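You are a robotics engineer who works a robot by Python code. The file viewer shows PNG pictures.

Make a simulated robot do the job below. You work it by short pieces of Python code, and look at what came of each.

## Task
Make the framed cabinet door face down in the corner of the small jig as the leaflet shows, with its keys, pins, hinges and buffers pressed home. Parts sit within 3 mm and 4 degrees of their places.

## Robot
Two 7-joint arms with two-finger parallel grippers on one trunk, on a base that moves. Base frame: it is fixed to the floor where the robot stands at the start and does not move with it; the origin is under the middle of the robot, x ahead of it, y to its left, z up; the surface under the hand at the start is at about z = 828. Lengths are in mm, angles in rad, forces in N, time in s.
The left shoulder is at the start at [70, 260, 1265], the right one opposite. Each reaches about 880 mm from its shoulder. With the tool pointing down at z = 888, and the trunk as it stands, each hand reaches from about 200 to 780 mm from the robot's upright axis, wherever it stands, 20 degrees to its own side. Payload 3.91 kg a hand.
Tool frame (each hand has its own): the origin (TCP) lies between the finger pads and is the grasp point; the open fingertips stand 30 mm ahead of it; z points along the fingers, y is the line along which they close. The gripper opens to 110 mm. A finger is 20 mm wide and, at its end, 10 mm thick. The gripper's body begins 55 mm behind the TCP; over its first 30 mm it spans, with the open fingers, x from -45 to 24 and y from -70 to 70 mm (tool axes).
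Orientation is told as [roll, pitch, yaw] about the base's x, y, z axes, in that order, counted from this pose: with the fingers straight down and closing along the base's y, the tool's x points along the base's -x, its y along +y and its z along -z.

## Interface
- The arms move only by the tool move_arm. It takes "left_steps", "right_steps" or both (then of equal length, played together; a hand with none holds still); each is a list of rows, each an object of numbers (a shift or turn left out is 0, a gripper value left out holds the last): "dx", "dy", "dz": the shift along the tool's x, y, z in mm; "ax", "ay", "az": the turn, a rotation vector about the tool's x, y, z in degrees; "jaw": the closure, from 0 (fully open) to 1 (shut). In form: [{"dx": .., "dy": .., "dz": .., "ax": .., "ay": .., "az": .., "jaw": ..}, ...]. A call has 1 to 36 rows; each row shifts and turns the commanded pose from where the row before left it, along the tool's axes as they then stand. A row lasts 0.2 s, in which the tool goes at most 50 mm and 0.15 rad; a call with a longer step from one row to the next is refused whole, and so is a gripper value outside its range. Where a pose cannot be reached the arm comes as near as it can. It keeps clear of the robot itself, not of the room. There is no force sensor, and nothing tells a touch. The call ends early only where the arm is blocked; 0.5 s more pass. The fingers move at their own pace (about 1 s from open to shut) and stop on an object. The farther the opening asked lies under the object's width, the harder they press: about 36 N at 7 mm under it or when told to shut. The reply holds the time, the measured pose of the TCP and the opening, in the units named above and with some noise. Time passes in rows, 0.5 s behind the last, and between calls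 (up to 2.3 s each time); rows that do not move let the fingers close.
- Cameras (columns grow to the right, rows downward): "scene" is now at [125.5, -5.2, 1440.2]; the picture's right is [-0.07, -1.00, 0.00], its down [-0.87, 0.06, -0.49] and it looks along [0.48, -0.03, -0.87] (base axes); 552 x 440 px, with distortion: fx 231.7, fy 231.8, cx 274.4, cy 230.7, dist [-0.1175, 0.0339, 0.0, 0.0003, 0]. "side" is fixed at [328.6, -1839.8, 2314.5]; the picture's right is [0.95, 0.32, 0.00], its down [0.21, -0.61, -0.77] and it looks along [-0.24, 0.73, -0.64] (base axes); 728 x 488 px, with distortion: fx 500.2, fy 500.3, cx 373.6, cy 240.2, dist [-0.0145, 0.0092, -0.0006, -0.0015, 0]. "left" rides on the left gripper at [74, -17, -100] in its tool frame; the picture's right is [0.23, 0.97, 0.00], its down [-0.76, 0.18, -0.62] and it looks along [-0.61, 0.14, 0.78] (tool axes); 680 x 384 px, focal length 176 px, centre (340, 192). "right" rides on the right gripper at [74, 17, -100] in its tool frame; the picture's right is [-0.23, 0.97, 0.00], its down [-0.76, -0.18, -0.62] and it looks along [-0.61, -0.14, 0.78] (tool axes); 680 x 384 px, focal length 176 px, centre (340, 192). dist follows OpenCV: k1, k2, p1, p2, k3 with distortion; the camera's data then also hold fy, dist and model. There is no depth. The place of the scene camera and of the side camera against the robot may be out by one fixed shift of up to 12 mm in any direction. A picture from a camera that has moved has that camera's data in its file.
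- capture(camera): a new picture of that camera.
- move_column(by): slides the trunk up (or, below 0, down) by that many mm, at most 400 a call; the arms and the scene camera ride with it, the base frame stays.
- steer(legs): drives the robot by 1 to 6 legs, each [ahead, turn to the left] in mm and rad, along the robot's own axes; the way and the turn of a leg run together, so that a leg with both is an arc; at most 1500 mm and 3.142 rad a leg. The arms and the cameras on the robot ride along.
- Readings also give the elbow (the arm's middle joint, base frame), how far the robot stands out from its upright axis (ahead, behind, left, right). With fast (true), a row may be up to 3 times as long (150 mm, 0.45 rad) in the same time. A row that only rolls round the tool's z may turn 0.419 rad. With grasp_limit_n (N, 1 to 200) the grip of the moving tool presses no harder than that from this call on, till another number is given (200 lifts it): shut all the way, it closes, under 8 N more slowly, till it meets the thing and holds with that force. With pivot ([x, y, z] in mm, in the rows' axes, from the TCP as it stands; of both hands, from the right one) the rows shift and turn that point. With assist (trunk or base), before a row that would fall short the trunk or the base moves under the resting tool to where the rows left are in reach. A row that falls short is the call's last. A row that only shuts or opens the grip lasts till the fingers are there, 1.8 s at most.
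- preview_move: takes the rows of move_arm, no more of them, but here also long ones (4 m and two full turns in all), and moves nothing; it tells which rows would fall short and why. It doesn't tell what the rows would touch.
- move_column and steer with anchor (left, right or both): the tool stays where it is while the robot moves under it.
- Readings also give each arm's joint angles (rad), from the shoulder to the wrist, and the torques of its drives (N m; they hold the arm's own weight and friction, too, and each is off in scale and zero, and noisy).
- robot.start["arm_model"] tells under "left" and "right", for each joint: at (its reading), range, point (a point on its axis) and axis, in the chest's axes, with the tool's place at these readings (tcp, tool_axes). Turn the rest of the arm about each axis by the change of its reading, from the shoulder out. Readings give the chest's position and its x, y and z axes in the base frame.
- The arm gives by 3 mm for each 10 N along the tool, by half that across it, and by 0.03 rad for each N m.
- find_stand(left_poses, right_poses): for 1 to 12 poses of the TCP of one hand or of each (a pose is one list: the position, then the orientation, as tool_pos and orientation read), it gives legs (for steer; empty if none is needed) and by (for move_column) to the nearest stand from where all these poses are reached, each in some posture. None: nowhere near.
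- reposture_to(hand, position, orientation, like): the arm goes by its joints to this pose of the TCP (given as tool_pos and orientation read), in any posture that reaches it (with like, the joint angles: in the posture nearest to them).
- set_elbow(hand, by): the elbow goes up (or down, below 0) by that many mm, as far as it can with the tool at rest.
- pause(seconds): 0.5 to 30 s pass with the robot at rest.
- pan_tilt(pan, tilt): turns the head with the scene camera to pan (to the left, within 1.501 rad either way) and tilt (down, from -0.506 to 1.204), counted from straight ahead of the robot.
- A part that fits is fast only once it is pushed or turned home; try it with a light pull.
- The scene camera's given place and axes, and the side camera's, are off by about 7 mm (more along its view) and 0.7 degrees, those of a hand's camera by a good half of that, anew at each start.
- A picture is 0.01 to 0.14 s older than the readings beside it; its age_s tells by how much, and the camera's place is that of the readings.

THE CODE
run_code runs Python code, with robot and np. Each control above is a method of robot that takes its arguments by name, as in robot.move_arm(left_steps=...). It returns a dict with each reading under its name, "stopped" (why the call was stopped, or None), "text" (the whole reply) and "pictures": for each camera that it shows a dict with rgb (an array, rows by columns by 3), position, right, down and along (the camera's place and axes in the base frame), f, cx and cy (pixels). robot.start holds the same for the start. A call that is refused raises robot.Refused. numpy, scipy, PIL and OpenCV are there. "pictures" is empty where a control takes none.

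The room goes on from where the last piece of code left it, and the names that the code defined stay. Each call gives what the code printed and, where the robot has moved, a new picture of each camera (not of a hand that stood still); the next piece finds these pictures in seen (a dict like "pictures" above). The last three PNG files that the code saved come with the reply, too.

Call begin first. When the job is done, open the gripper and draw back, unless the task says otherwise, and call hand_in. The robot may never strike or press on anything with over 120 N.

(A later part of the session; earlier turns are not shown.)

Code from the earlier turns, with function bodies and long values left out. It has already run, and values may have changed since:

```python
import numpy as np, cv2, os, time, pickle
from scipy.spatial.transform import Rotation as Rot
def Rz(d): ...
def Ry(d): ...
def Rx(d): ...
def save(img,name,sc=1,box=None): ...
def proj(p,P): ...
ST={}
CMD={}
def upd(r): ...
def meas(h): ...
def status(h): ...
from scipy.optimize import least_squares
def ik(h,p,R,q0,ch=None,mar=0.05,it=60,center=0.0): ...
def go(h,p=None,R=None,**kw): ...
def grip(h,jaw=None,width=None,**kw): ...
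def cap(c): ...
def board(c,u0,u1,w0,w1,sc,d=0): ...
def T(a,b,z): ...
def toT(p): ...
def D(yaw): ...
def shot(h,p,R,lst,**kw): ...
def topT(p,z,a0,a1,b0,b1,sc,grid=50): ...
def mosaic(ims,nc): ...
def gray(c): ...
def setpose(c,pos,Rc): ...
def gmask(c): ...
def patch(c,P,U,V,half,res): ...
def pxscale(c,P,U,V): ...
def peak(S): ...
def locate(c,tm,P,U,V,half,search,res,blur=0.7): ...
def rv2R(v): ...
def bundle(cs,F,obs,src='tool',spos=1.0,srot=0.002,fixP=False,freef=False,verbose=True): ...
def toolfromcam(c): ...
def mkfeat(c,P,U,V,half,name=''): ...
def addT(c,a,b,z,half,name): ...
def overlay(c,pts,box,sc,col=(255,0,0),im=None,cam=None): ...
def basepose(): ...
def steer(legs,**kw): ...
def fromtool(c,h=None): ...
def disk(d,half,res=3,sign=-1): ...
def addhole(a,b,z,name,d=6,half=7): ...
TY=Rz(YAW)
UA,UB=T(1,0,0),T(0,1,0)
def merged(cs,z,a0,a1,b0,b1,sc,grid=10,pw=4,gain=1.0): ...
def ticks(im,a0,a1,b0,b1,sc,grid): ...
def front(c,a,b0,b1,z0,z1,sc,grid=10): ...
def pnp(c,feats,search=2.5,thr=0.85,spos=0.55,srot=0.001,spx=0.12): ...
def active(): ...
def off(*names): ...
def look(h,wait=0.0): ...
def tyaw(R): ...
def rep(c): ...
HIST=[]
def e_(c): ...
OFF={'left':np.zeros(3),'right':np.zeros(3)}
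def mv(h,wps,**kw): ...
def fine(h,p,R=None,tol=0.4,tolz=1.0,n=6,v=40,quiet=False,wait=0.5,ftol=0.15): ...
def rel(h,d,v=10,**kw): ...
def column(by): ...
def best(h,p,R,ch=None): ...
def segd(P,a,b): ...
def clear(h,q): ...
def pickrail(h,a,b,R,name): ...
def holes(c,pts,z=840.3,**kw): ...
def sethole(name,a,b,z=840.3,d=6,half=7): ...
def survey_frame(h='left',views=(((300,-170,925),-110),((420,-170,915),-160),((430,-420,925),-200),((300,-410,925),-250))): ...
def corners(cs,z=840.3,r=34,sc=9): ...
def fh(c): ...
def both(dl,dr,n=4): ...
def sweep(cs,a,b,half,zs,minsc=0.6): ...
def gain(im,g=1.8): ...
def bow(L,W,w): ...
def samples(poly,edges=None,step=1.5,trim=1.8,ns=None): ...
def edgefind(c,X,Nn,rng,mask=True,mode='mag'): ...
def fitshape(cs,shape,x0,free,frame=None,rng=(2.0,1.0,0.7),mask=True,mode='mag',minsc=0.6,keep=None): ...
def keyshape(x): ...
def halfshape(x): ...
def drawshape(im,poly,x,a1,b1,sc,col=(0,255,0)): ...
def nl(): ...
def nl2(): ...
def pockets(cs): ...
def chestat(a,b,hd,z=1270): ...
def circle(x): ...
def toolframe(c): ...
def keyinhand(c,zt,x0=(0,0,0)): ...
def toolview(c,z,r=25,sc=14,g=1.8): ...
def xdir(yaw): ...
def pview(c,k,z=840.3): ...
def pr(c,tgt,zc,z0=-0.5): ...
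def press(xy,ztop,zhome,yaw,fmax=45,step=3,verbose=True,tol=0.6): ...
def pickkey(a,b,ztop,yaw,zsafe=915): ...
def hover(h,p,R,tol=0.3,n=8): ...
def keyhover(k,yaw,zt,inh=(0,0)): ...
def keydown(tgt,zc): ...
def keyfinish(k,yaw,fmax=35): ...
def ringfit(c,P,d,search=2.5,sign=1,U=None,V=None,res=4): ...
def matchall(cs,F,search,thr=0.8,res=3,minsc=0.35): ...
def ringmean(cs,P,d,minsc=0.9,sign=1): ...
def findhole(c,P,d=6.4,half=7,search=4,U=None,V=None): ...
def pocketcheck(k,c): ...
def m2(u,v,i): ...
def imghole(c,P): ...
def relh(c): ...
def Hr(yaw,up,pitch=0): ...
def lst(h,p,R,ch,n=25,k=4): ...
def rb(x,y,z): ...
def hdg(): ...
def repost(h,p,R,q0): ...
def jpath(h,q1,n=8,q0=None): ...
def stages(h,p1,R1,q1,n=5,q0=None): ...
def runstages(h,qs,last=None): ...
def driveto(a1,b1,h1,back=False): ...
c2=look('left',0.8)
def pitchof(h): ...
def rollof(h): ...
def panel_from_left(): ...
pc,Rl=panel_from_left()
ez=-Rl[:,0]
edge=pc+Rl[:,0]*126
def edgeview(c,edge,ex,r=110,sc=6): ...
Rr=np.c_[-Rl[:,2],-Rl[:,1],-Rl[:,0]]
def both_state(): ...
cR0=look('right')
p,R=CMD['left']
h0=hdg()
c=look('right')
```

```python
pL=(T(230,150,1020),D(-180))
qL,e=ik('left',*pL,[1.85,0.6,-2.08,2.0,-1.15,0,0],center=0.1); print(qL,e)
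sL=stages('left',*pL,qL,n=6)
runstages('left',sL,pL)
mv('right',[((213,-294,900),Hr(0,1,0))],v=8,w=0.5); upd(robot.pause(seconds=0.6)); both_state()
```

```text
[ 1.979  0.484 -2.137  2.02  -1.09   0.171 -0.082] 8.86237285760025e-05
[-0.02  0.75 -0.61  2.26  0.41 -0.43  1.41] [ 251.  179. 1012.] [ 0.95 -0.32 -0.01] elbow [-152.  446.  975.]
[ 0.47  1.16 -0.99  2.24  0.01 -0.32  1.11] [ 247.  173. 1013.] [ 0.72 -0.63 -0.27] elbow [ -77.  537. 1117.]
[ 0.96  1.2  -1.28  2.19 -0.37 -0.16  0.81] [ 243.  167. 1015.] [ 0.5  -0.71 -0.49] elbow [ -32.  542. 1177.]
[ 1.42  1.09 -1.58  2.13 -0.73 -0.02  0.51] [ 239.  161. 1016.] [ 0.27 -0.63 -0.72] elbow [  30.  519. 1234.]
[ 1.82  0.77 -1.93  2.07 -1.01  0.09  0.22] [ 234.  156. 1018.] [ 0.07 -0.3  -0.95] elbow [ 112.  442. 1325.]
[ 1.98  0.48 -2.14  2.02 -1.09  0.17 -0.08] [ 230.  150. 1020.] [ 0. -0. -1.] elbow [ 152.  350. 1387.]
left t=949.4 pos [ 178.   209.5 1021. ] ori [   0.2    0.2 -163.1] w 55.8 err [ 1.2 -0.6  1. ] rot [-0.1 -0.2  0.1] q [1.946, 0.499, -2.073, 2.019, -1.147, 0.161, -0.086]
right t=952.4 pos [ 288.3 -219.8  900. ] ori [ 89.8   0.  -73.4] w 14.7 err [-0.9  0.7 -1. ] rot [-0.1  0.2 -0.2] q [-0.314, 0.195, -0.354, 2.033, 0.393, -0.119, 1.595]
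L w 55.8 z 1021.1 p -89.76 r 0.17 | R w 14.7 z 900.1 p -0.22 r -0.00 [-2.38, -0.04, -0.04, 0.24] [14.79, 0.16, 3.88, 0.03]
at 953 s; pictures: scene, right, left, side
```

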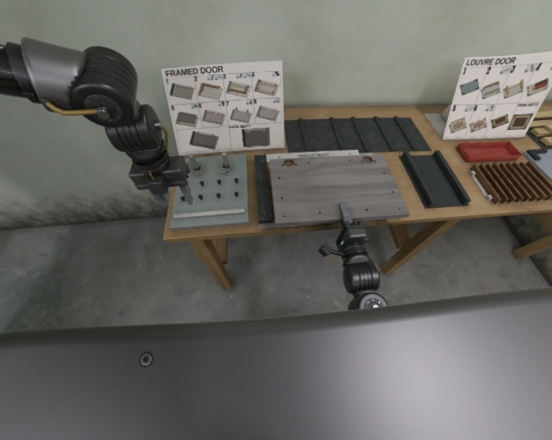

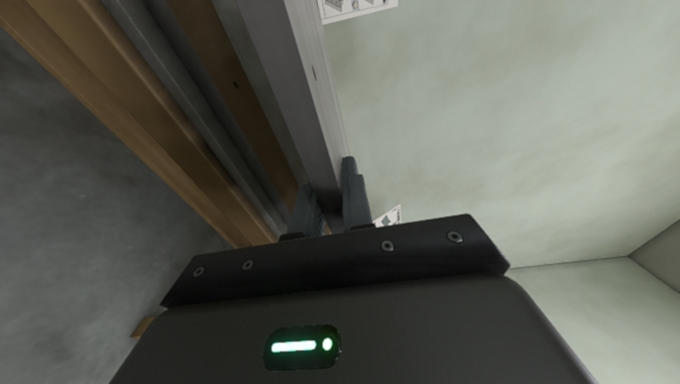

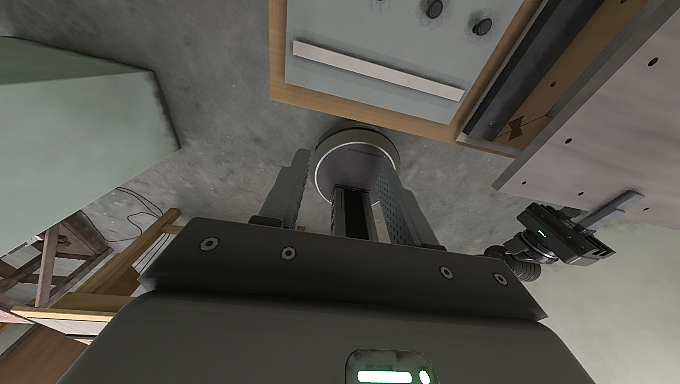

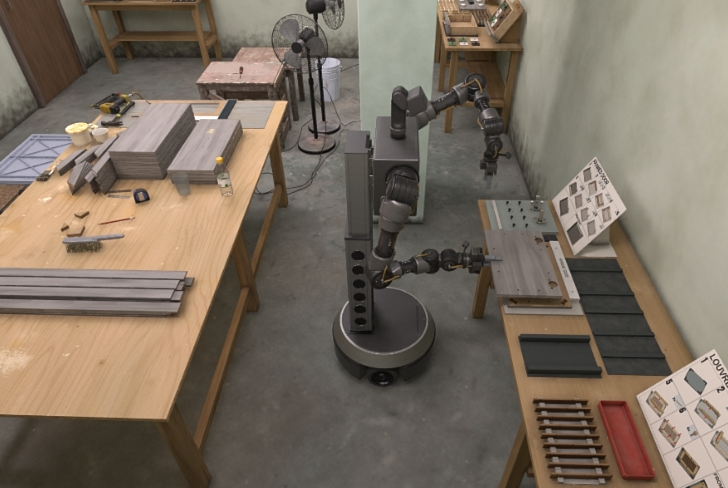

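```python
off('fL','fR','lF','lN','rF','rN','nL','nR')
PL=dict(fL=(100.5,70,6.4),fR=(100.5,-70,6.4),nL=(-100.5,70,6.4),nR=(-100.5,-70,6.4),lF=(40,172.5,6.4),lN=(-40,172.5,6.4),rF=(40,-172.5,6.4),rN=(-40,-172.5,6.4),
        bL=(-104,172.2,5),bR=(-104,-172.2,5),dL1=(94.1,157.5,8),dL2=(94.1,112.5,8),dR2=(94.1,-112.5,8),dR1=(94.1,-157.5,8))
def panelfit(cs,x0,free=(0,1,2,3),search=5,minsc=0.5,verbose=True):
    "x: a,b,ztop,yaw,pitch,roll"
    x=np.array(list(x0)+[0]*(6-len(x0)),float); free=list(free)
    def pts(x,L): return (np.array([[l[0],l[1],0] for l in L])@(Rz(x[3])@Ry(-x[4])@Rx(x[5])).T+x[:3])@TY.T
    for se in(search,2):
        ob=[]
        for c in cs:
            for n,l in PL.items():
                P=pts(x,[l])[0]
                if pxscale(c,P,UA,UB)<minsc: continue
                r=ringfit(c,P,l[2],se)
                if r is not None and r[1]>0.5: ob.append((c,n,proj(c,r[0])))
        if len(ob)<2: print('few',len(ob)); return x
        def res(d):
            y=x.copy(); y[free]+=d; return np.r_[np.concatenate([proj(c,pts(y,[PL[n]])[0])-uv for c,n,uv in ob])/0.15,d*0.02]
        r=least_squares(res,np.zeros(len(free)),loss='soft_l1'); x[free]+=r.x
    if verbose: print('panel',np.round(x,2),[n for c,n,uv in ob],'max px %.2f'%(np.abs(r.fun).max()*0.15))
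    return x
def panel_pred():
    p,R=meas('right'); q=toT(p+R@[0,7.4,109]); return [q[0],q[1],q[2],np.degrees(np.arctan2(*toT(R[:,2])[[1,0]])),pitchof('right'),rollof('right')]
mv('left',[((330,-60,1010),D(-110))],jaw=0)
c=look('left',0.8); print(rep(c),c['seen']); print(np.round(panel_pred(),2))
xp=panelfit([c],panel_pred(),free=range(6))
```

```text
left t=955.4 pos [ 334.4   36.2 1010.6] ori [ -0.1   0.  -93.2] w 109.6 err [ 1.1 -1.7  0.6] rot [0.  0.1 0. ] q [1.799, -0.115, -2.021, 1.166, -1.215, 0.394, 0.965]
true [ 330.42  -61.81 1010.67] yaw -109.98 -cmd [ 0.42 -1.81  0.67] [0.   0.   0.02] -read [-0.11  0.06  0.17] n 10 w 109.6 ['bscrewfar', 'wscrewL', 'knot', 'lf', 'lf', 'lf', 'lf', 'lf', 'lf', 'lf']
[ 322.3  -294.57  907.59   -0.2    -0.22   -0.  ]
panel [ 321.9  -295.06  907.58    0.08    0.44   -0.02] ['lF', 'lN'] max px 0.00
at 956 s; pictures: scene, left, side
```

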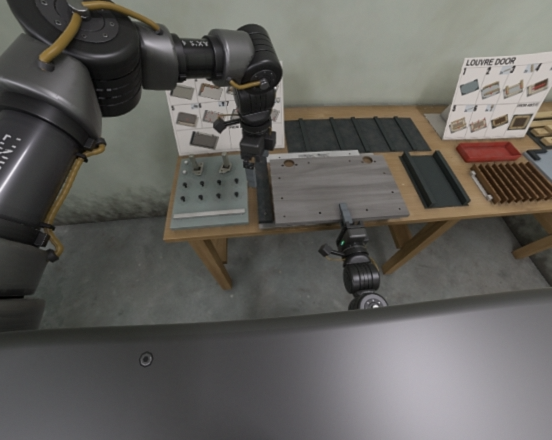

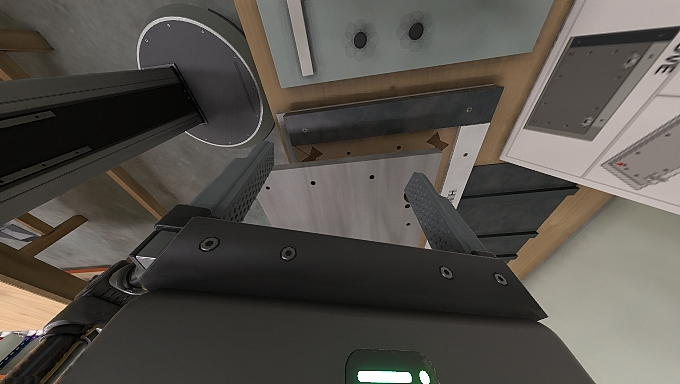

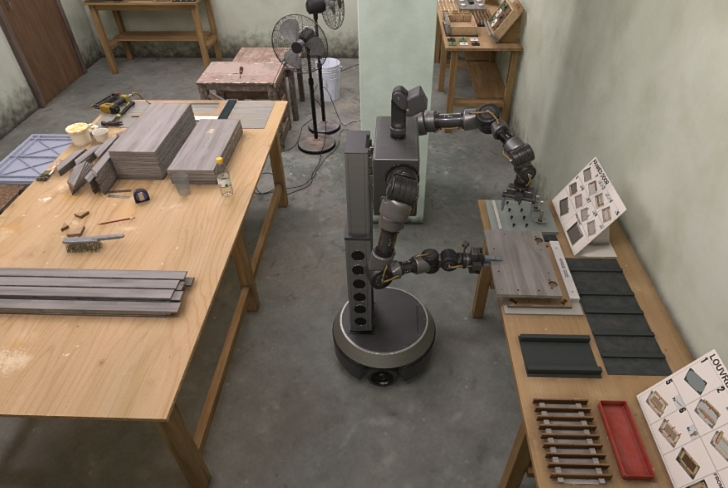

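```python
import inspect
cl=look('left',0.5); cr=look('right',0); cs=cap('scene'); sd=cap('side')
print(rep(cl)); print(rep(cr)); both_state(); print(status('right')); print(panel_pred())
x=panelfit([cl],panel_pred(),free=(0,1,2,3))
im=np.vstack([cl['rgb'],cr['rgb']]); save(im,'a.png',1.6); save(cs['rgb'],'b.png',2); save(sd['rgb'],'c.png',1.5)
print(OFF, CMD['right'][0], toT(CMD['right'][0]))
```

```text
true [ 330.35  -61.86 1010.61] yaw -109.98 -cmd [ 0.35 -1.86  0.61] [-0.01 -0.    0.02] -read [-0.18  0.01  0.21] n 10 w 109.6
true [ 213.3  -294.77  901.28] yaw -90.25 -cmd [ 0.18 -0.11  0.28] [ 0.02  0.17 -0.25] -read [ 0.03 -0.57  0.68] n 1 w 14.7
L w 109.6 z 1010.4 p -90.00 r 0.00 | R w 14.7 z 900.6 p -0.22 r -0.00 [-2.99, 0.01, -0.07, 0.25] [14.45, 0.17, 3.87, 0.04]
right t=956.7 pos [ 289.2 -220.   900.6] ori [ 89.8   0.  -73.4] w 14.7 err [ 0.   0.5 -0.4] rot [-0.1  0.2 -0.2] q [-0.314, 0.197, -0.354, 2.032, 0.393, -0.119, 1.597]
[np.float64(322.2964734155283), np.float64(-294.5710474123315), np.float64(907.5861480486136), np.float64(-0.19589355625844213), np.float64(-0.21751350300000857), np.float64(-6.3611093629270335e-15)]
panel [ 320.52 -295.38  907.17   -0.39   -0.22   -0.  ] ['lF', 'lN'] max px 0.00
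{'left': array([0., 0., 0.]), 'right': array([-0.3,  0.6, -1. ])} [ 289.184 -220.488  901.   ] [ 213.114 -294.661  901.   ]
at 957 s; pictures: scene, side, a.png, b.png, c.png
```

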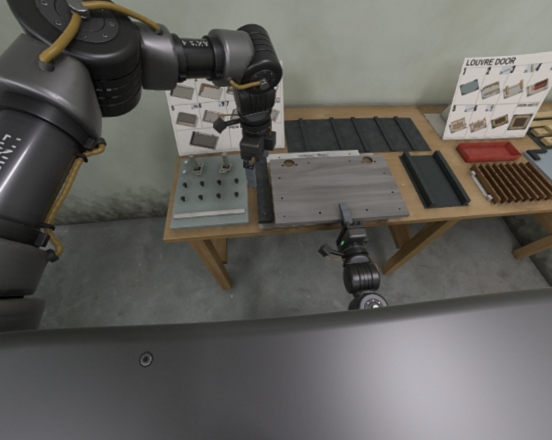

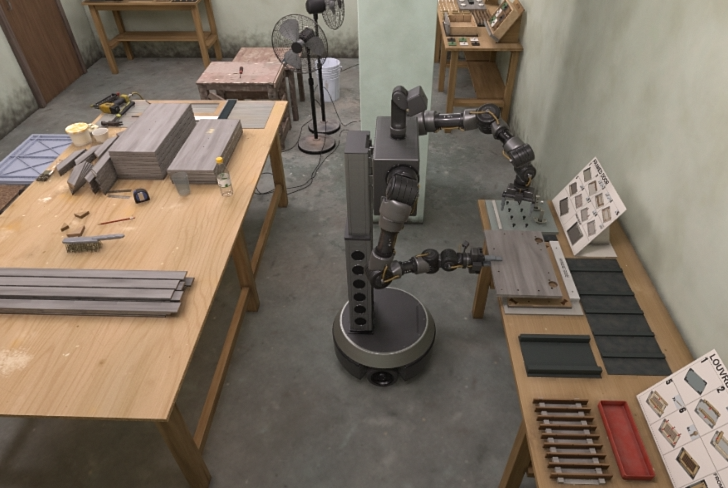

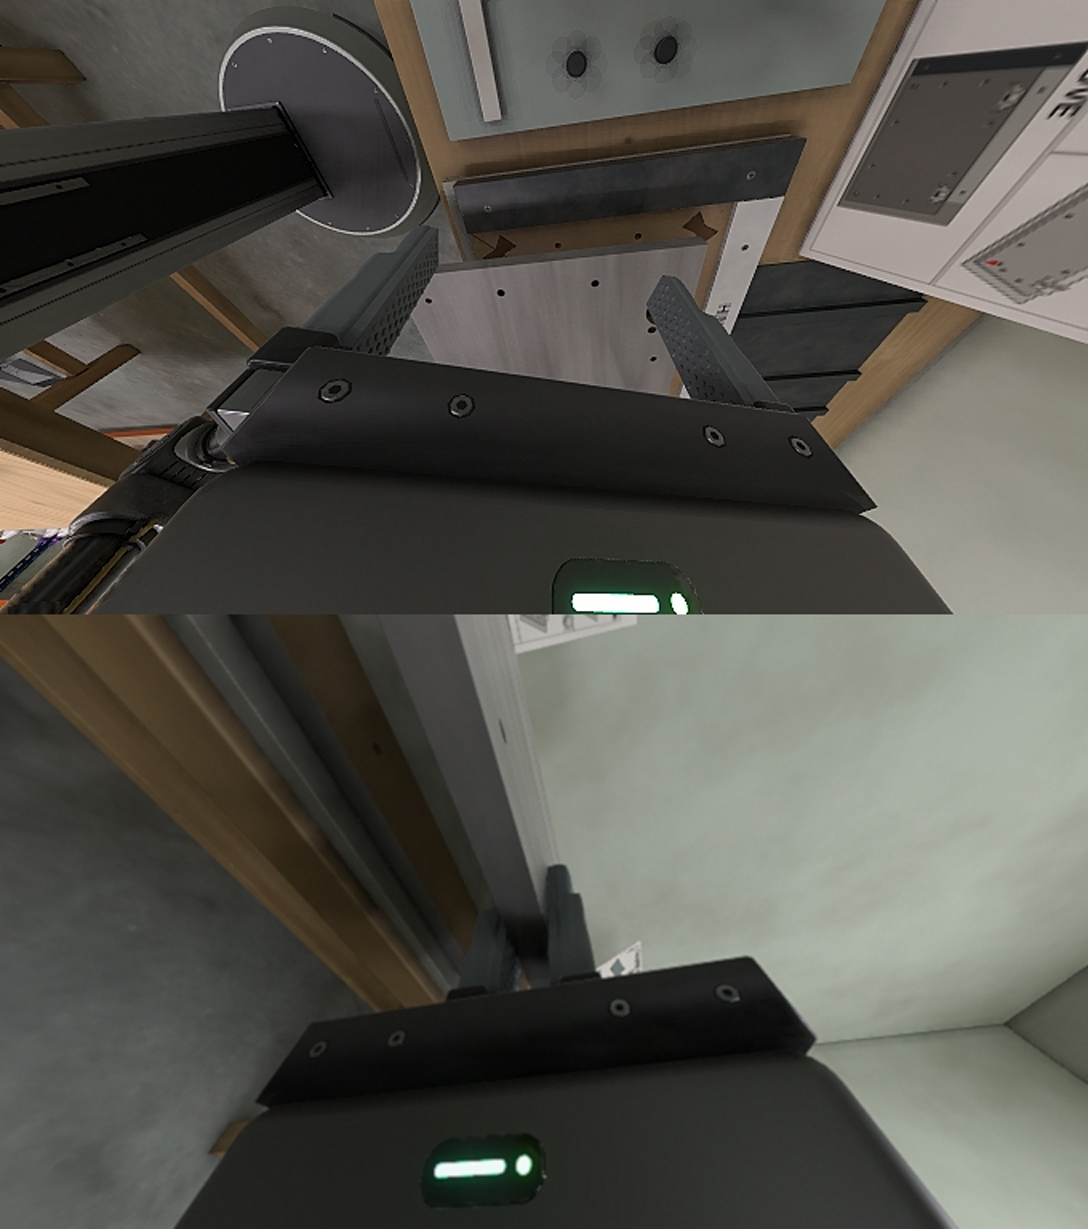

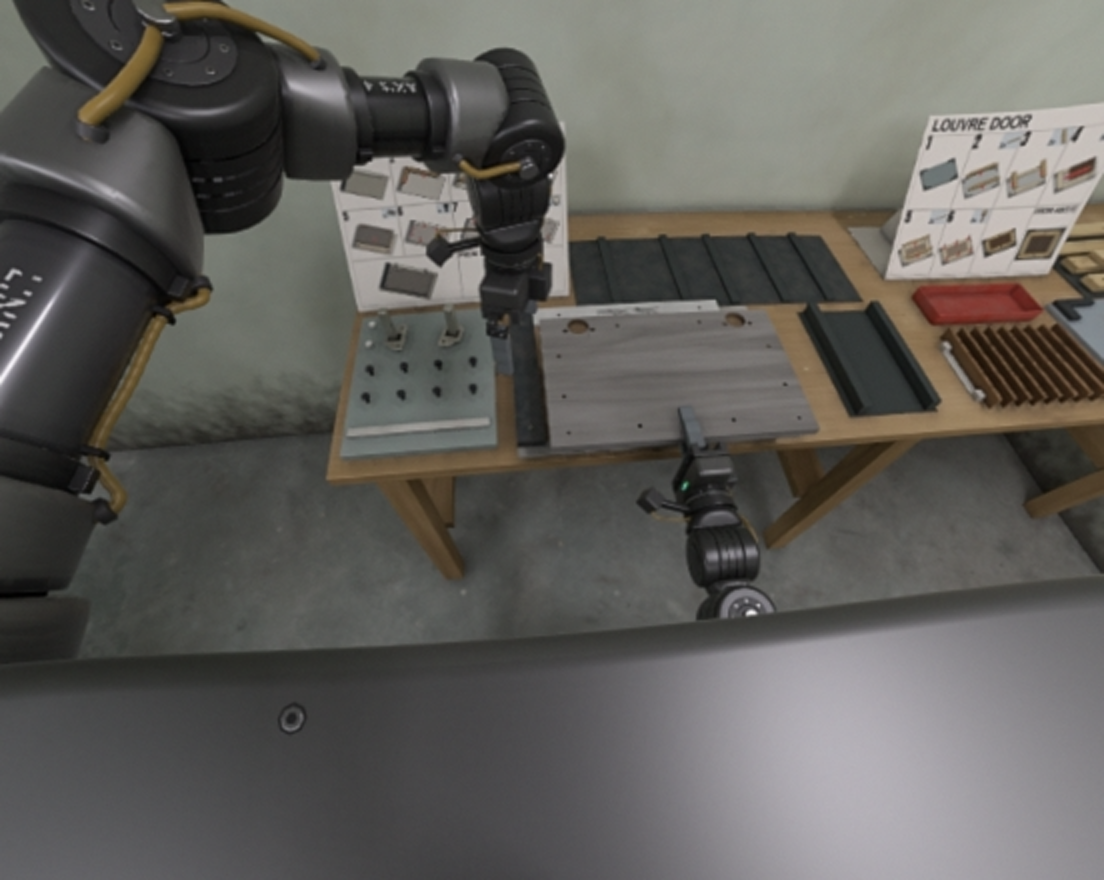

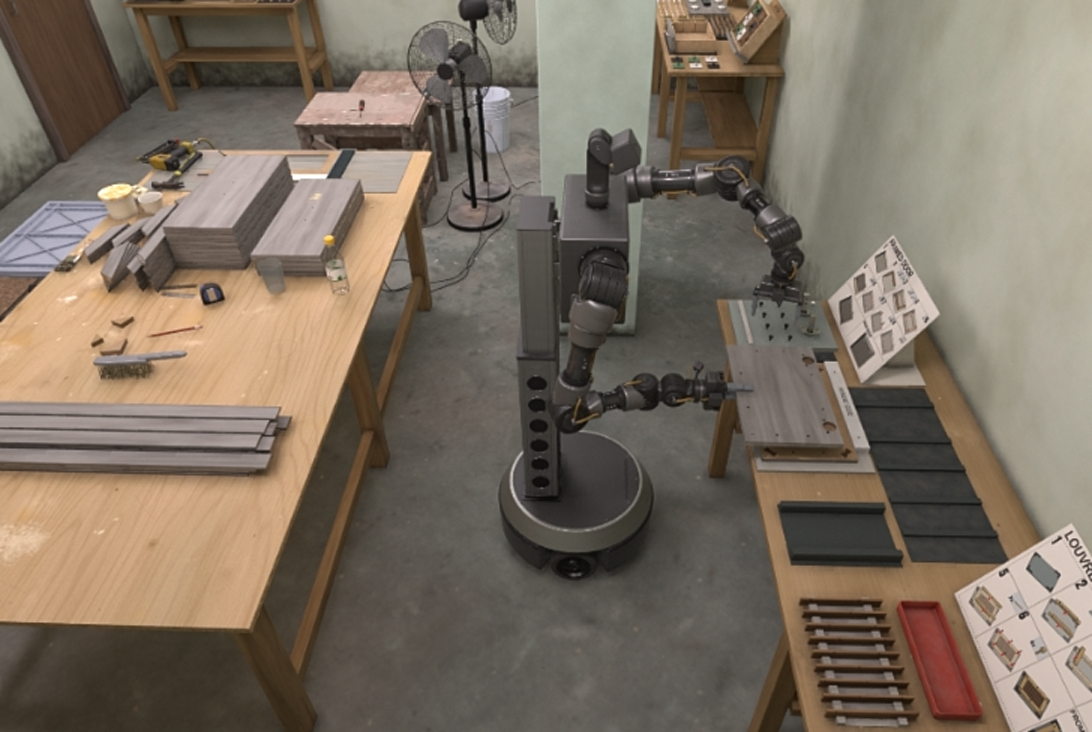

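```python
print(len(HIST),[ (f['name']) for f in active()])
```

```text
438 ['h2far', 'h2near', 'bscrewfar', 'wscrewL', 'h1far', 'h1near', 'buf1', 'knot', 'lf', 'lf', 'lf', 'lf', 'lf', 'lf', 'lf', 'lf', 'lf', 'lf', 'lf', 'lf', 'lf', 'lf', 'lf', 'lf', 'lf', 'lf', 'lf', 'lf', 'lf', 'lf', 'lf', 'lf', 'lf', 'lf', 'lf', 'lf', 'lf', 'lf', 'lf', 'lf', 'lf', 'lf', 'lf', 'lf', 'lf', 'lf', 'lf', 'lf', 'lf', 'lf', 'lf', 'lf', 'lf', 'lf', 'lf', 'lf', 'lf', 'lf', 'lf', 'lf', 'lf', 'lf', 'lf', 'lf', 'lf', 'lf', 'lf', 'lf', 'lf', 'lf', 'lf', 'lf', 'lf', 'lf', 'lf', 'lf', 'lf', 'lf', 'lf', 'lf', 'lf', 'lf', 'lf', 'lf', 'lf', 'lf', 'lf', 'lf', 'lf', 'lf', 'lf', 'lf', 'lf', 'lf', 'lf', 'lf', 'lf', 'lf', 'lf', 'lf', 'lf', 'lf', 'lf', 'lf', 'lf', 'lf', 'lf', 'lf', 'wscrewR', 'txt', 'txt', 'txt', 'txt', 'bscrewnear']
at 957 s; pictures: none, as the robot has not moved
```

```python
idx=[i for i,c in enumerate(HIST) if c['hand']=='left' and c['nobs']>=2]
info=[(i,HIST[i]['t'],np.round(toT(HIST[i]['true'][0])).tolist()) for i in idx[-90:]]
print(info[::3])
cs_=[HIST[i] for i in idx if 700<HIST[i]['t']<860 and toT(HIST[i]['true'][0])[2]>880][-25:]
print(len(cs_))
im=merged(cs_,840.3,220,520,-510,-70,2.4,grid=20,pw=2); save(im,'a.png')
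# finger profile from left camera (left finger, side)
save(gain(cr['rgb'],1.8),'b.png',6,box=(260,140,400,260))
```

```text
[(325, 638.6, [468.0, 106.0, 870.0]), (328, 643.9, [466.0, 105.0, 955.0]), (331, 651.7, [273.0, -462.0, 882.0]), (334, 654.8, [273.0, -462.0, 875.0]), (337, 658.5, [272.0, -461.0, 870.0]), (340, 664.4, [273.0, -462.0, 876.0]), (343, 667.9, [273.0, -462.0, 870.0]), (346, 671.2, [273.0, -462.0, 870.0]), (349, 674.7, [273.0, -462.0, 870.0]), (352, 682.2, [423.0, -415.0, 906.0]), (355, 693.3, [273.0, -420.0, 874.0]), (358, 697.1, [273.0, -420.0, 870.0]), (361, 702.8, [272.0, -461.0, 874.0]), (364, 706.4, [273.0, -462.0, 871.0]), (367, 709.7, [273.0, -462.0, 870.0]), (370, 716.3, [231.0, -420.0, 863.0]), (373, 720.0, [238.0, -420.0, 864.0]), (376, 726.9, [424.0, -413.0, 906.0]), (388, 760.4, [316.0, -330.0, 863.0]), (391, 763.6, [311.0, -330.0, 864.0]), (394, 766.2, [310.0, -329.0, 864.0]), (400, 777.4, [424.0, -170.0, 906.0]), (403, 785.6, [250.0, -290.0, 916.0]), (407, 793.5, [309.0, -290.0, 865.0]), (410, 796.4, [308.0, -290.0, 865.0]), (413, 804.8, [423.0, -415.0, 905.0]), (416, 814.0, [399.0, -462.0, 866.0]), (419, 817.2, [399.0, -463.0, 864.0]), (422, 826.4, [275.0, -291.0, 933.0]), (425, 868.1, [119.0, -716.0, 930.0])]
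19
at 957 s; pictures: a.png, b.png
```

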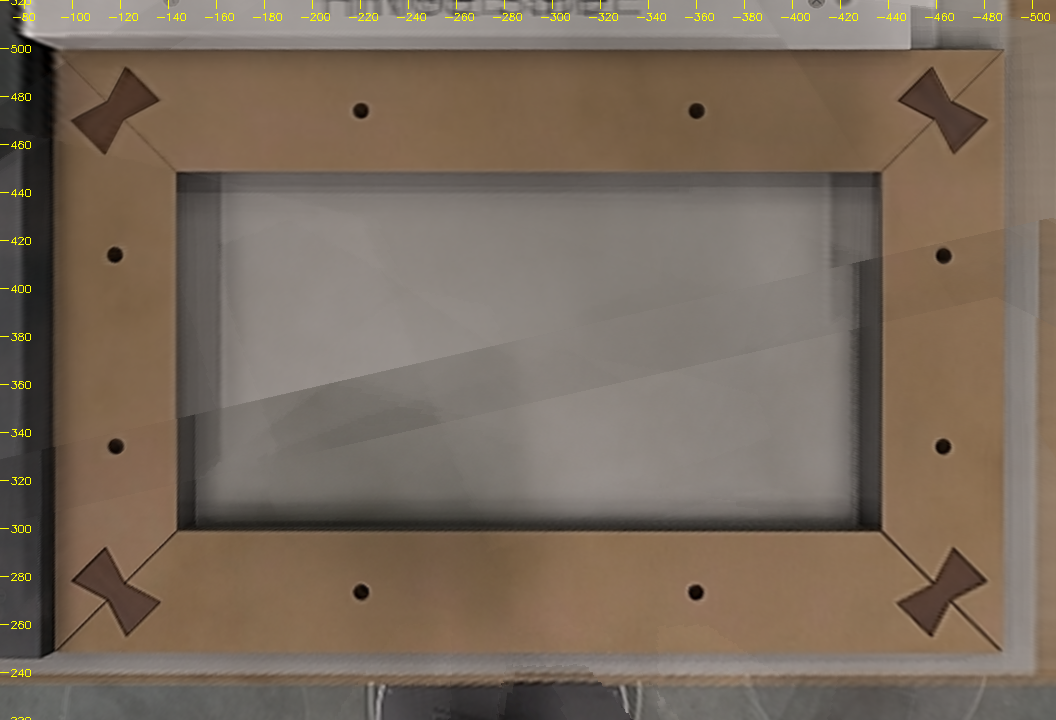

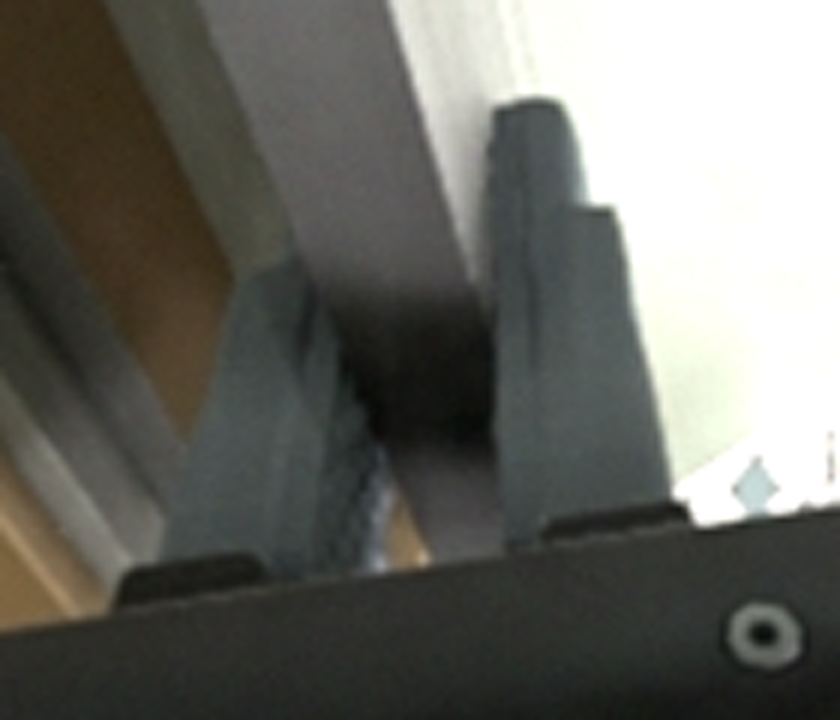

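```python
R=CMD['right'][1]
print(np.round(Rot.from_matrix(R@Hr(0,1).T).as_rotvec(degrees=True),2))
go('right',T(212.5,-294,863),Rz(0.25)@R,v=5)
both_state()
mv('left',[((330,-95,960),D(-110))],v=20)
c1=look('left',0.6); print(rep(c1))
mv('left',[((330,-150,960),D(-110))],v=20)
c2=look('left',0.6); print(rep(c2))
print(np.round(panel_pred(),2))
x=panelfit([c1,c2],panel_pred(),free=(0,1,2,3))
cr=look('right',0)
save(np.vstack([c1['rgb'],c2['rgb']]),'a.png',1.6); save(gain(cr['rgb'],1.6),'b.png',4,box=(200,60,460,260))
```

```text
[ 0. -0.  0.]
right t=958.7 pos [ 287.7 -217.9  861. ] ori [ 90.   -0.1 -73.1] w 14.7 err [-0.7  2.1 -2. ] rot [-0.1 -0.  -0.2] q [-0.305, 0.199, -0.368, 1.895, 0.394, 0.003, 1.644]
L w 109.6 z 1010.5 p -90.00 r 0.00 | R w 14.7 z 861.0 p 0.01 r -0.06 [-3.29, 0.05, -0.04, 0.2] [14.56, 0.37, 3.8, 0.1]
left t=960.0 pos [342.3   3.7 960.7] ori [  0.    0.  -93.2] w 109.6 err [-1.1 -0.7  0.7] rot [0. 0. 0.] q [1.696, -0.227, -2.072, 1.009, -1.173, 0.379, 0.944]
true [329.83 -95.13 960.6 ] yaw -110.00 -cmd [-0.17 -0.13  0.6 ] [ 0.   -0.05  0.  ] -read [1.04 0.16 0.  ] n 4 w 109.6
Traceback (most recent call last):
  File "code101", line 7, in <module>
    mv('left',[((330,-150,960),D(-110))],v=20)
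    ~~^^^^^^^^^^^^^^^^^^^^^^^^^^^^^^^^^^^^^^^^
Fail: left hand would fall short: row 3 (row 3: joint 2 at its end (1 is at the shoulder); short by 4.0 mm and 0.0 rad; the last pose is in reach with the trunk moved by -50.0 mm; with assist the robot looks for a place from which the rows are in reach)
at 961 s; pictures: scene, right, left, side
```

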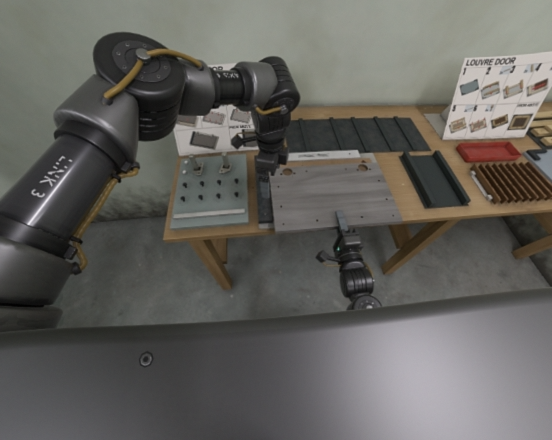

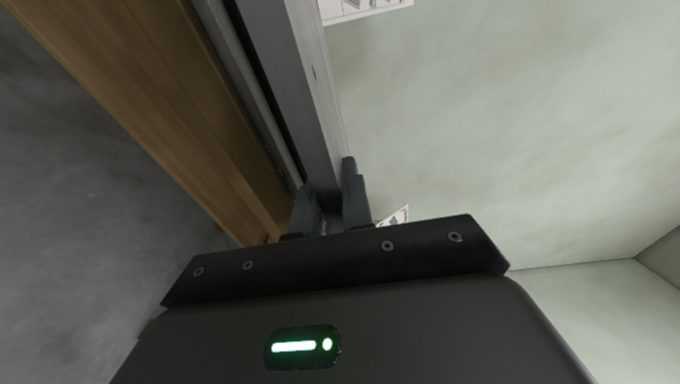

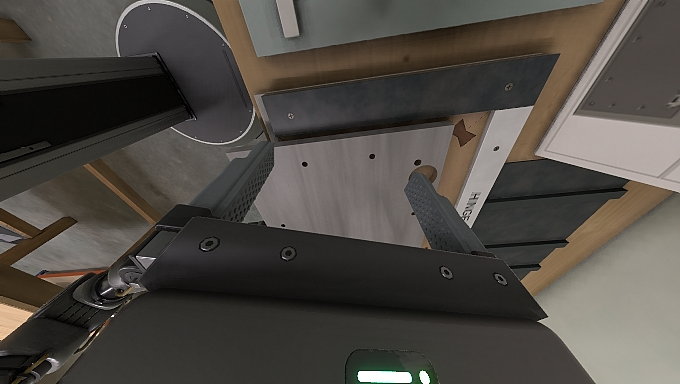

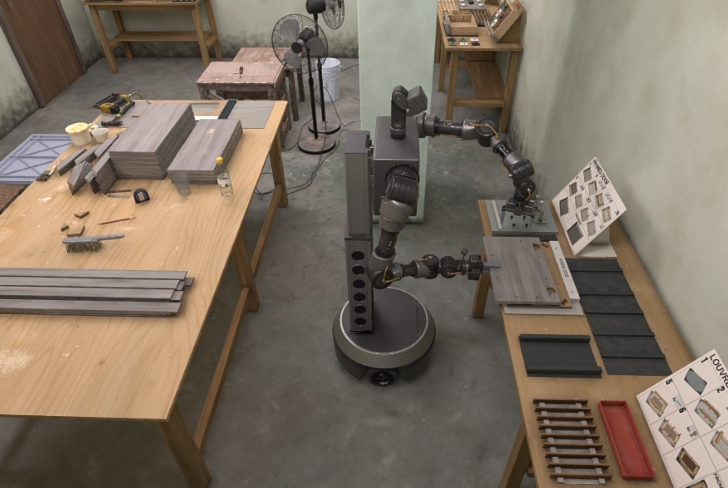

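```python
mv('left',[((290,-115,950),D(-110))],v=20)
c2=look('left',0.6); print(rep(c2))
print(np.round(panel_pred(),2)); print(status('right'))
x=panelfit([c1,c2],panel_pred(),free=(0,1,2,3))
x=panelfit([c1,c2],panel_pred(),free=(0,1,2,3,4,5))
cr=look('right',0)
save(np.vstack([c1['rgb'],c2['rgb']]),'a.png',1.6); save(gain(cr['rgb'],1.6),'b.png',4,box=(200,60,460,260))
```

```text
left t=961.6 pos [312.9 -25.8 951.4] ori [  0.1   0.1 -93.2] w 109.6 err [2.  0.5 1.4] rot [ 0.1 -0.1  0. ] q [1.677, -0.225, -2.004, 1.15, -1.189, 0.276, 1.072]
true [ 291.76 -115.43  951.15] yaw -110.06 -cmd [ 1.76 -0.43  1.15] [-0.06  0.07 -0.06] -read [-0.77 -0.37 -0.35] n 6 w 109.6
[ 321.59 -291.62  868.83    0.15    0.07   -0.06]
right t=962.2 pos [ 287.9 -218.   861.3] ori [ 90.1  -0.1 -73.1] w 14.7 err [-0.5  2.  -1.7] rot [-0.  -0.1 -0.1] q [-0.305, 0.201, -0.368, 1.895, 0.393, 0.003, 1.644]
panel [ 320.77 -292.98  868.01    0.12    0.07   -0.06] ['lF', 'lN', 'lF', 'lN', 'dL1', 'dL2'] max px 0.28
panel [ 320.35 -292.71  868.13   -0.04   -0.31    0.12] ['lF', 'lN', 'lF', 'lN', 'dL1', 'dL2'] max px 0.14
at 962 s; pictures: scene, left, side, a.png, b.png
```

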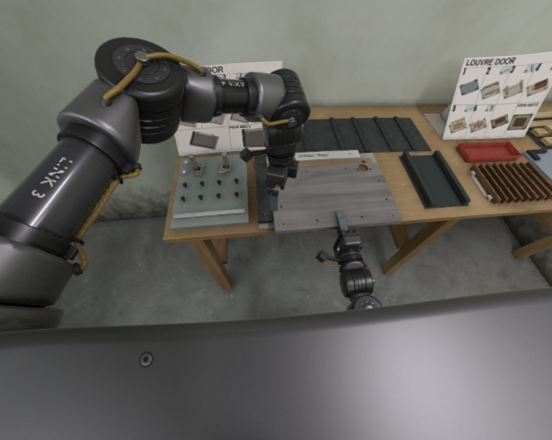

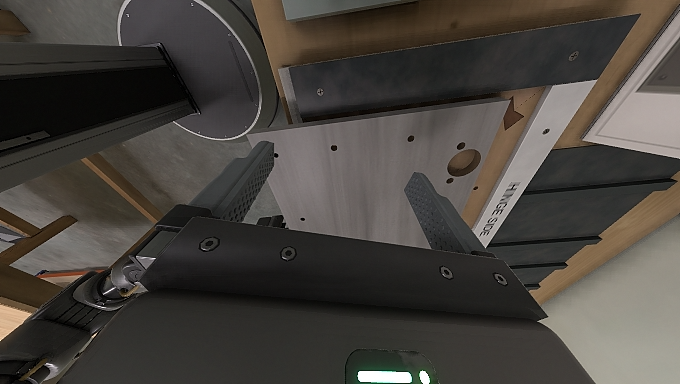

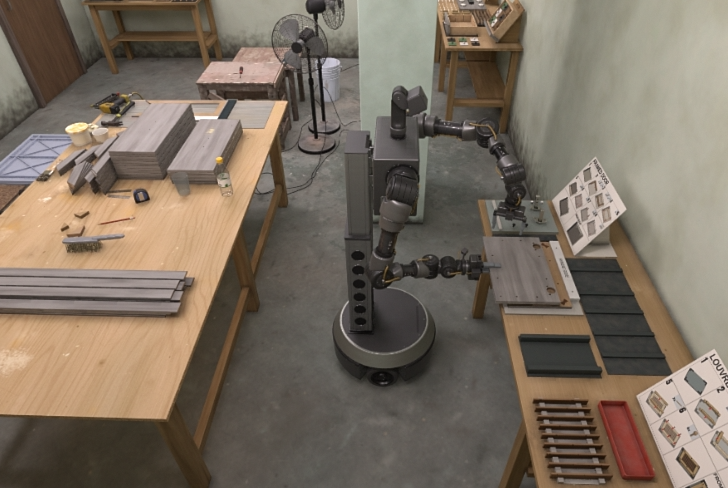

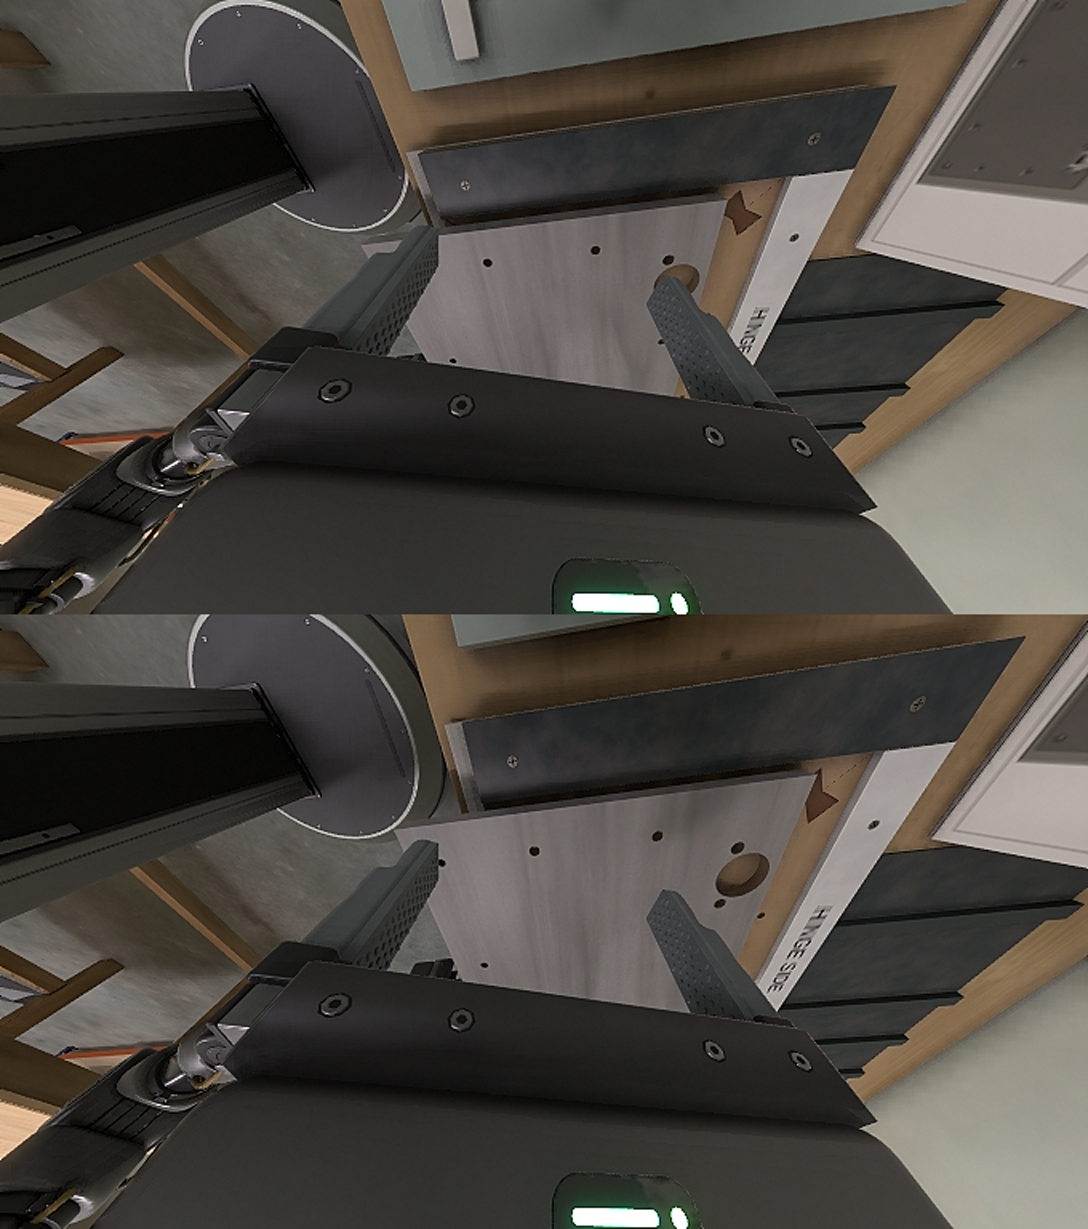

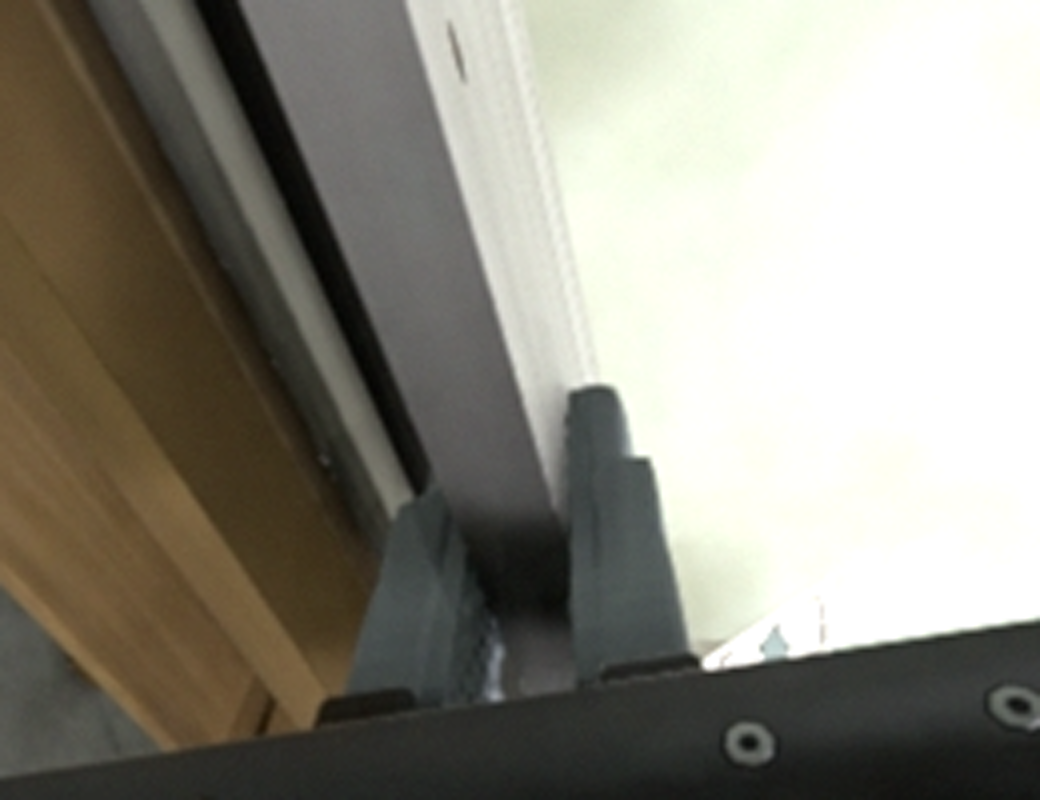

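```python
def watch():
    c=look('left',0.6); pp=panel_pred(); x=panelfit([c],pp,free=(0,1,3),verbose=False); 
    print('pred',np.round(pp,2),'fit',np.round(x,2)); both_state(); return c
for dz in (-7,-3.5,-2):
    rel('right',(0,0,dz),v=2); c=watch()
cr=look('right',0)
save(c['rgb'],'a.png',1.6); save(gain(cr['rgb'],1.6),'b.png',4,box=(200,60,460,260))
```

```text
pred [ 320.33 -293.74  862.73    0.15    0.07   -0.06] fit [ 319.42 -293.09  862.73    0.05    0.07   -0.06]
L w 109.6 z 951.5 p -89.92 r 0.06 | R w 14.7 z 855.2 p 0.07 r -0.06 [-2.7, -0.04, 0.04, 0.24] [14.44, 0.52, 3.88, -0.01]
pred [ 321.07 -293.34  858.53    0.15    0.07   -0.06] fit [ 318.65 -292.68  858.53    0.06    0.07   -0.06]
L w 109.6 z 951.5 p -89.92 r 0.06 | R w 14.7 z 851.0 p 0.07 r -0.06 [-2.74, -0.08, 0.04, 0.19] [14.74, 0.57, 3.86, 0.04]
pred [ 321.61 -293.3   856.53    0.15    0.07   -0.06] fit [ 320.31 -293.93  856.53    0.06    0.07   -0.06]
L w 109.6 z 951.5 p -89.92 r 0.06 | R w 14.7 z 849.0 p 0.07 r -0.06 [-2.9, 0.02, -0.06, 0.25] [14.22, 0.55, 3.81, 0.02]
at 966 s; pictures: scene, right, side, a.png, b.png
```

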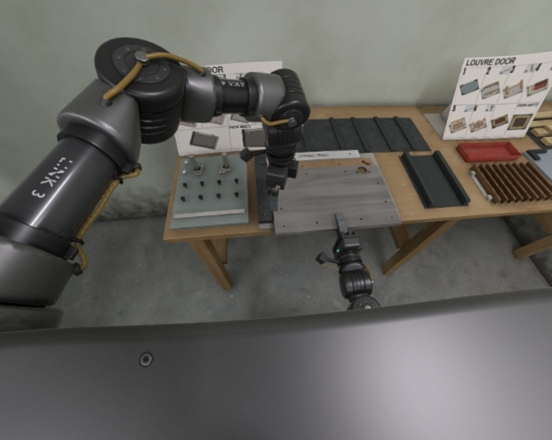

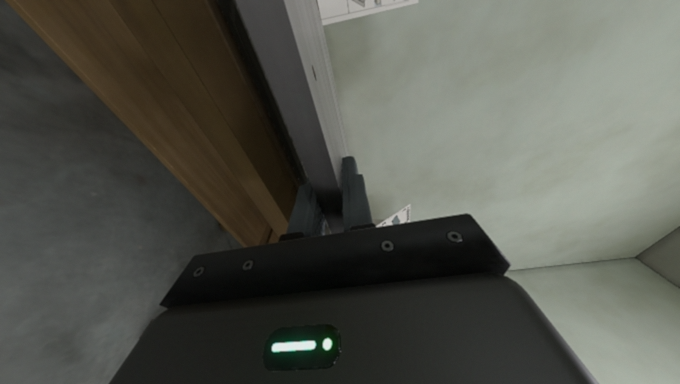

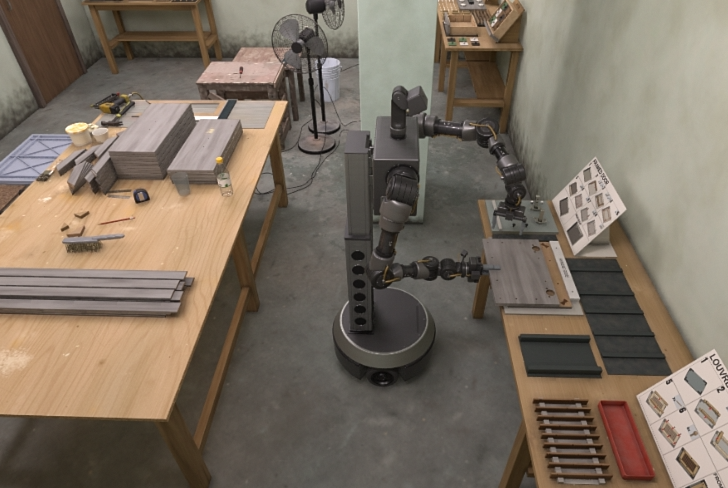

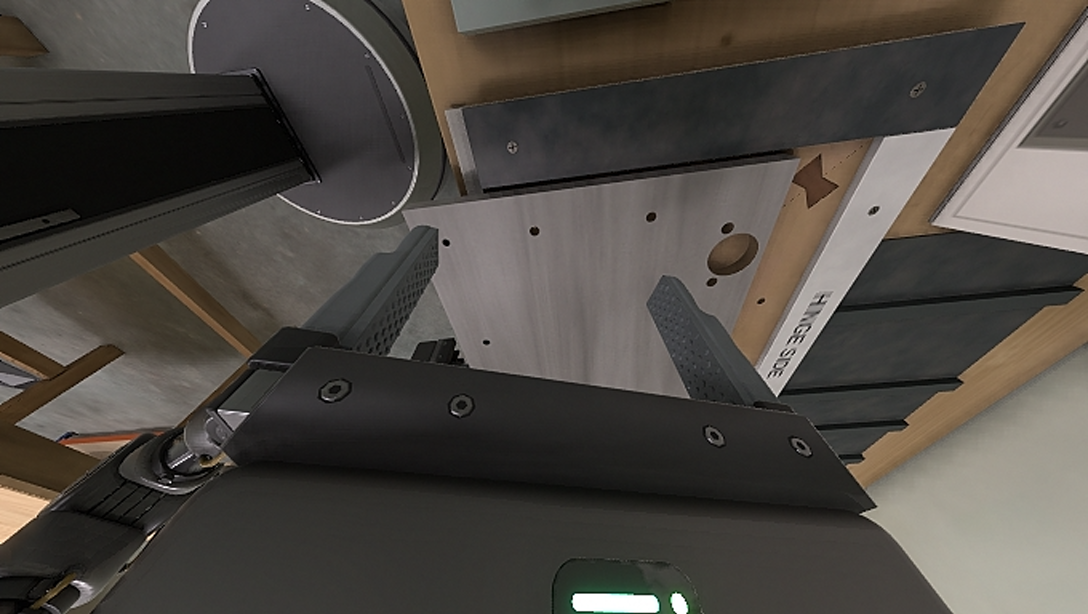

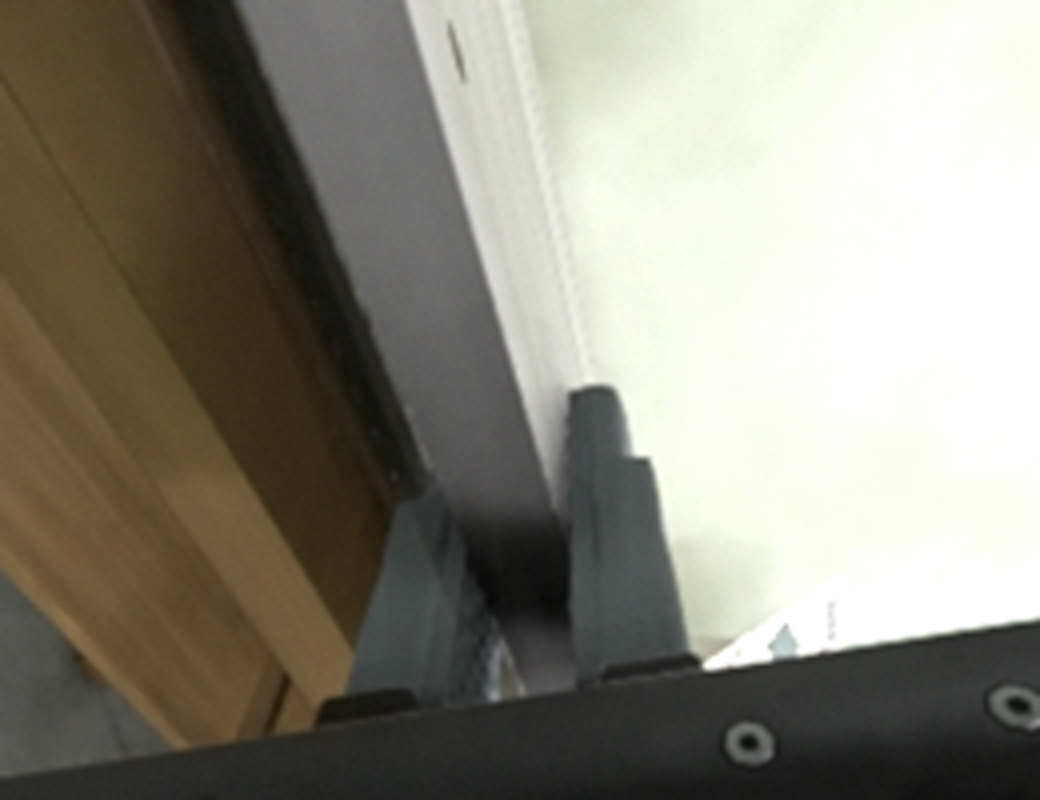

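```python
for dz in (-1.2,-0.8):
    rel('right',(0,0,dz),v=1); c=watch()
print(status('right'))
```

```text
pred [ 320.04 -293.24  856.65    0.15    0.18   -0.06] fit [ 319.06 -292.91  856.65    0.05    0.18   -0.06]
L w 109.6 z 951.5 p -89.92 r 0.06 | R w 14.7 z 848.9 p 0.18 r -0.06 [-2.55, 0.03, 0.0, 0.24] [13.97, 0.58, 3.74, 0.0]
pred [ 320.15 -292.97  854.57    0.26    0.3     0.  ] fit [ 320.27 -293.92  854.57    0.1     0.3     0.  ]
L w 109.6 z 951.6 p -89.92 r 0.06 | R w 14.7 z 846.6 p 0.30 r 0.00 [-2.86, -0.05, 0.0, 0.22] [13.38, 0.6, 3.29, 0.05]
right t=968.8 pos [ 287.  -219.9  846.6] ori [ 90.3   0.  -72.9] w 14.7 err [-1.4  0.1 -1.9] rot [ 0.1 -0.3  0. ] q [-0.302, 0.195, -0.365, 1.845, 0.389, 0.051, 1.662]
at 969 s; pictures: scene, side
```

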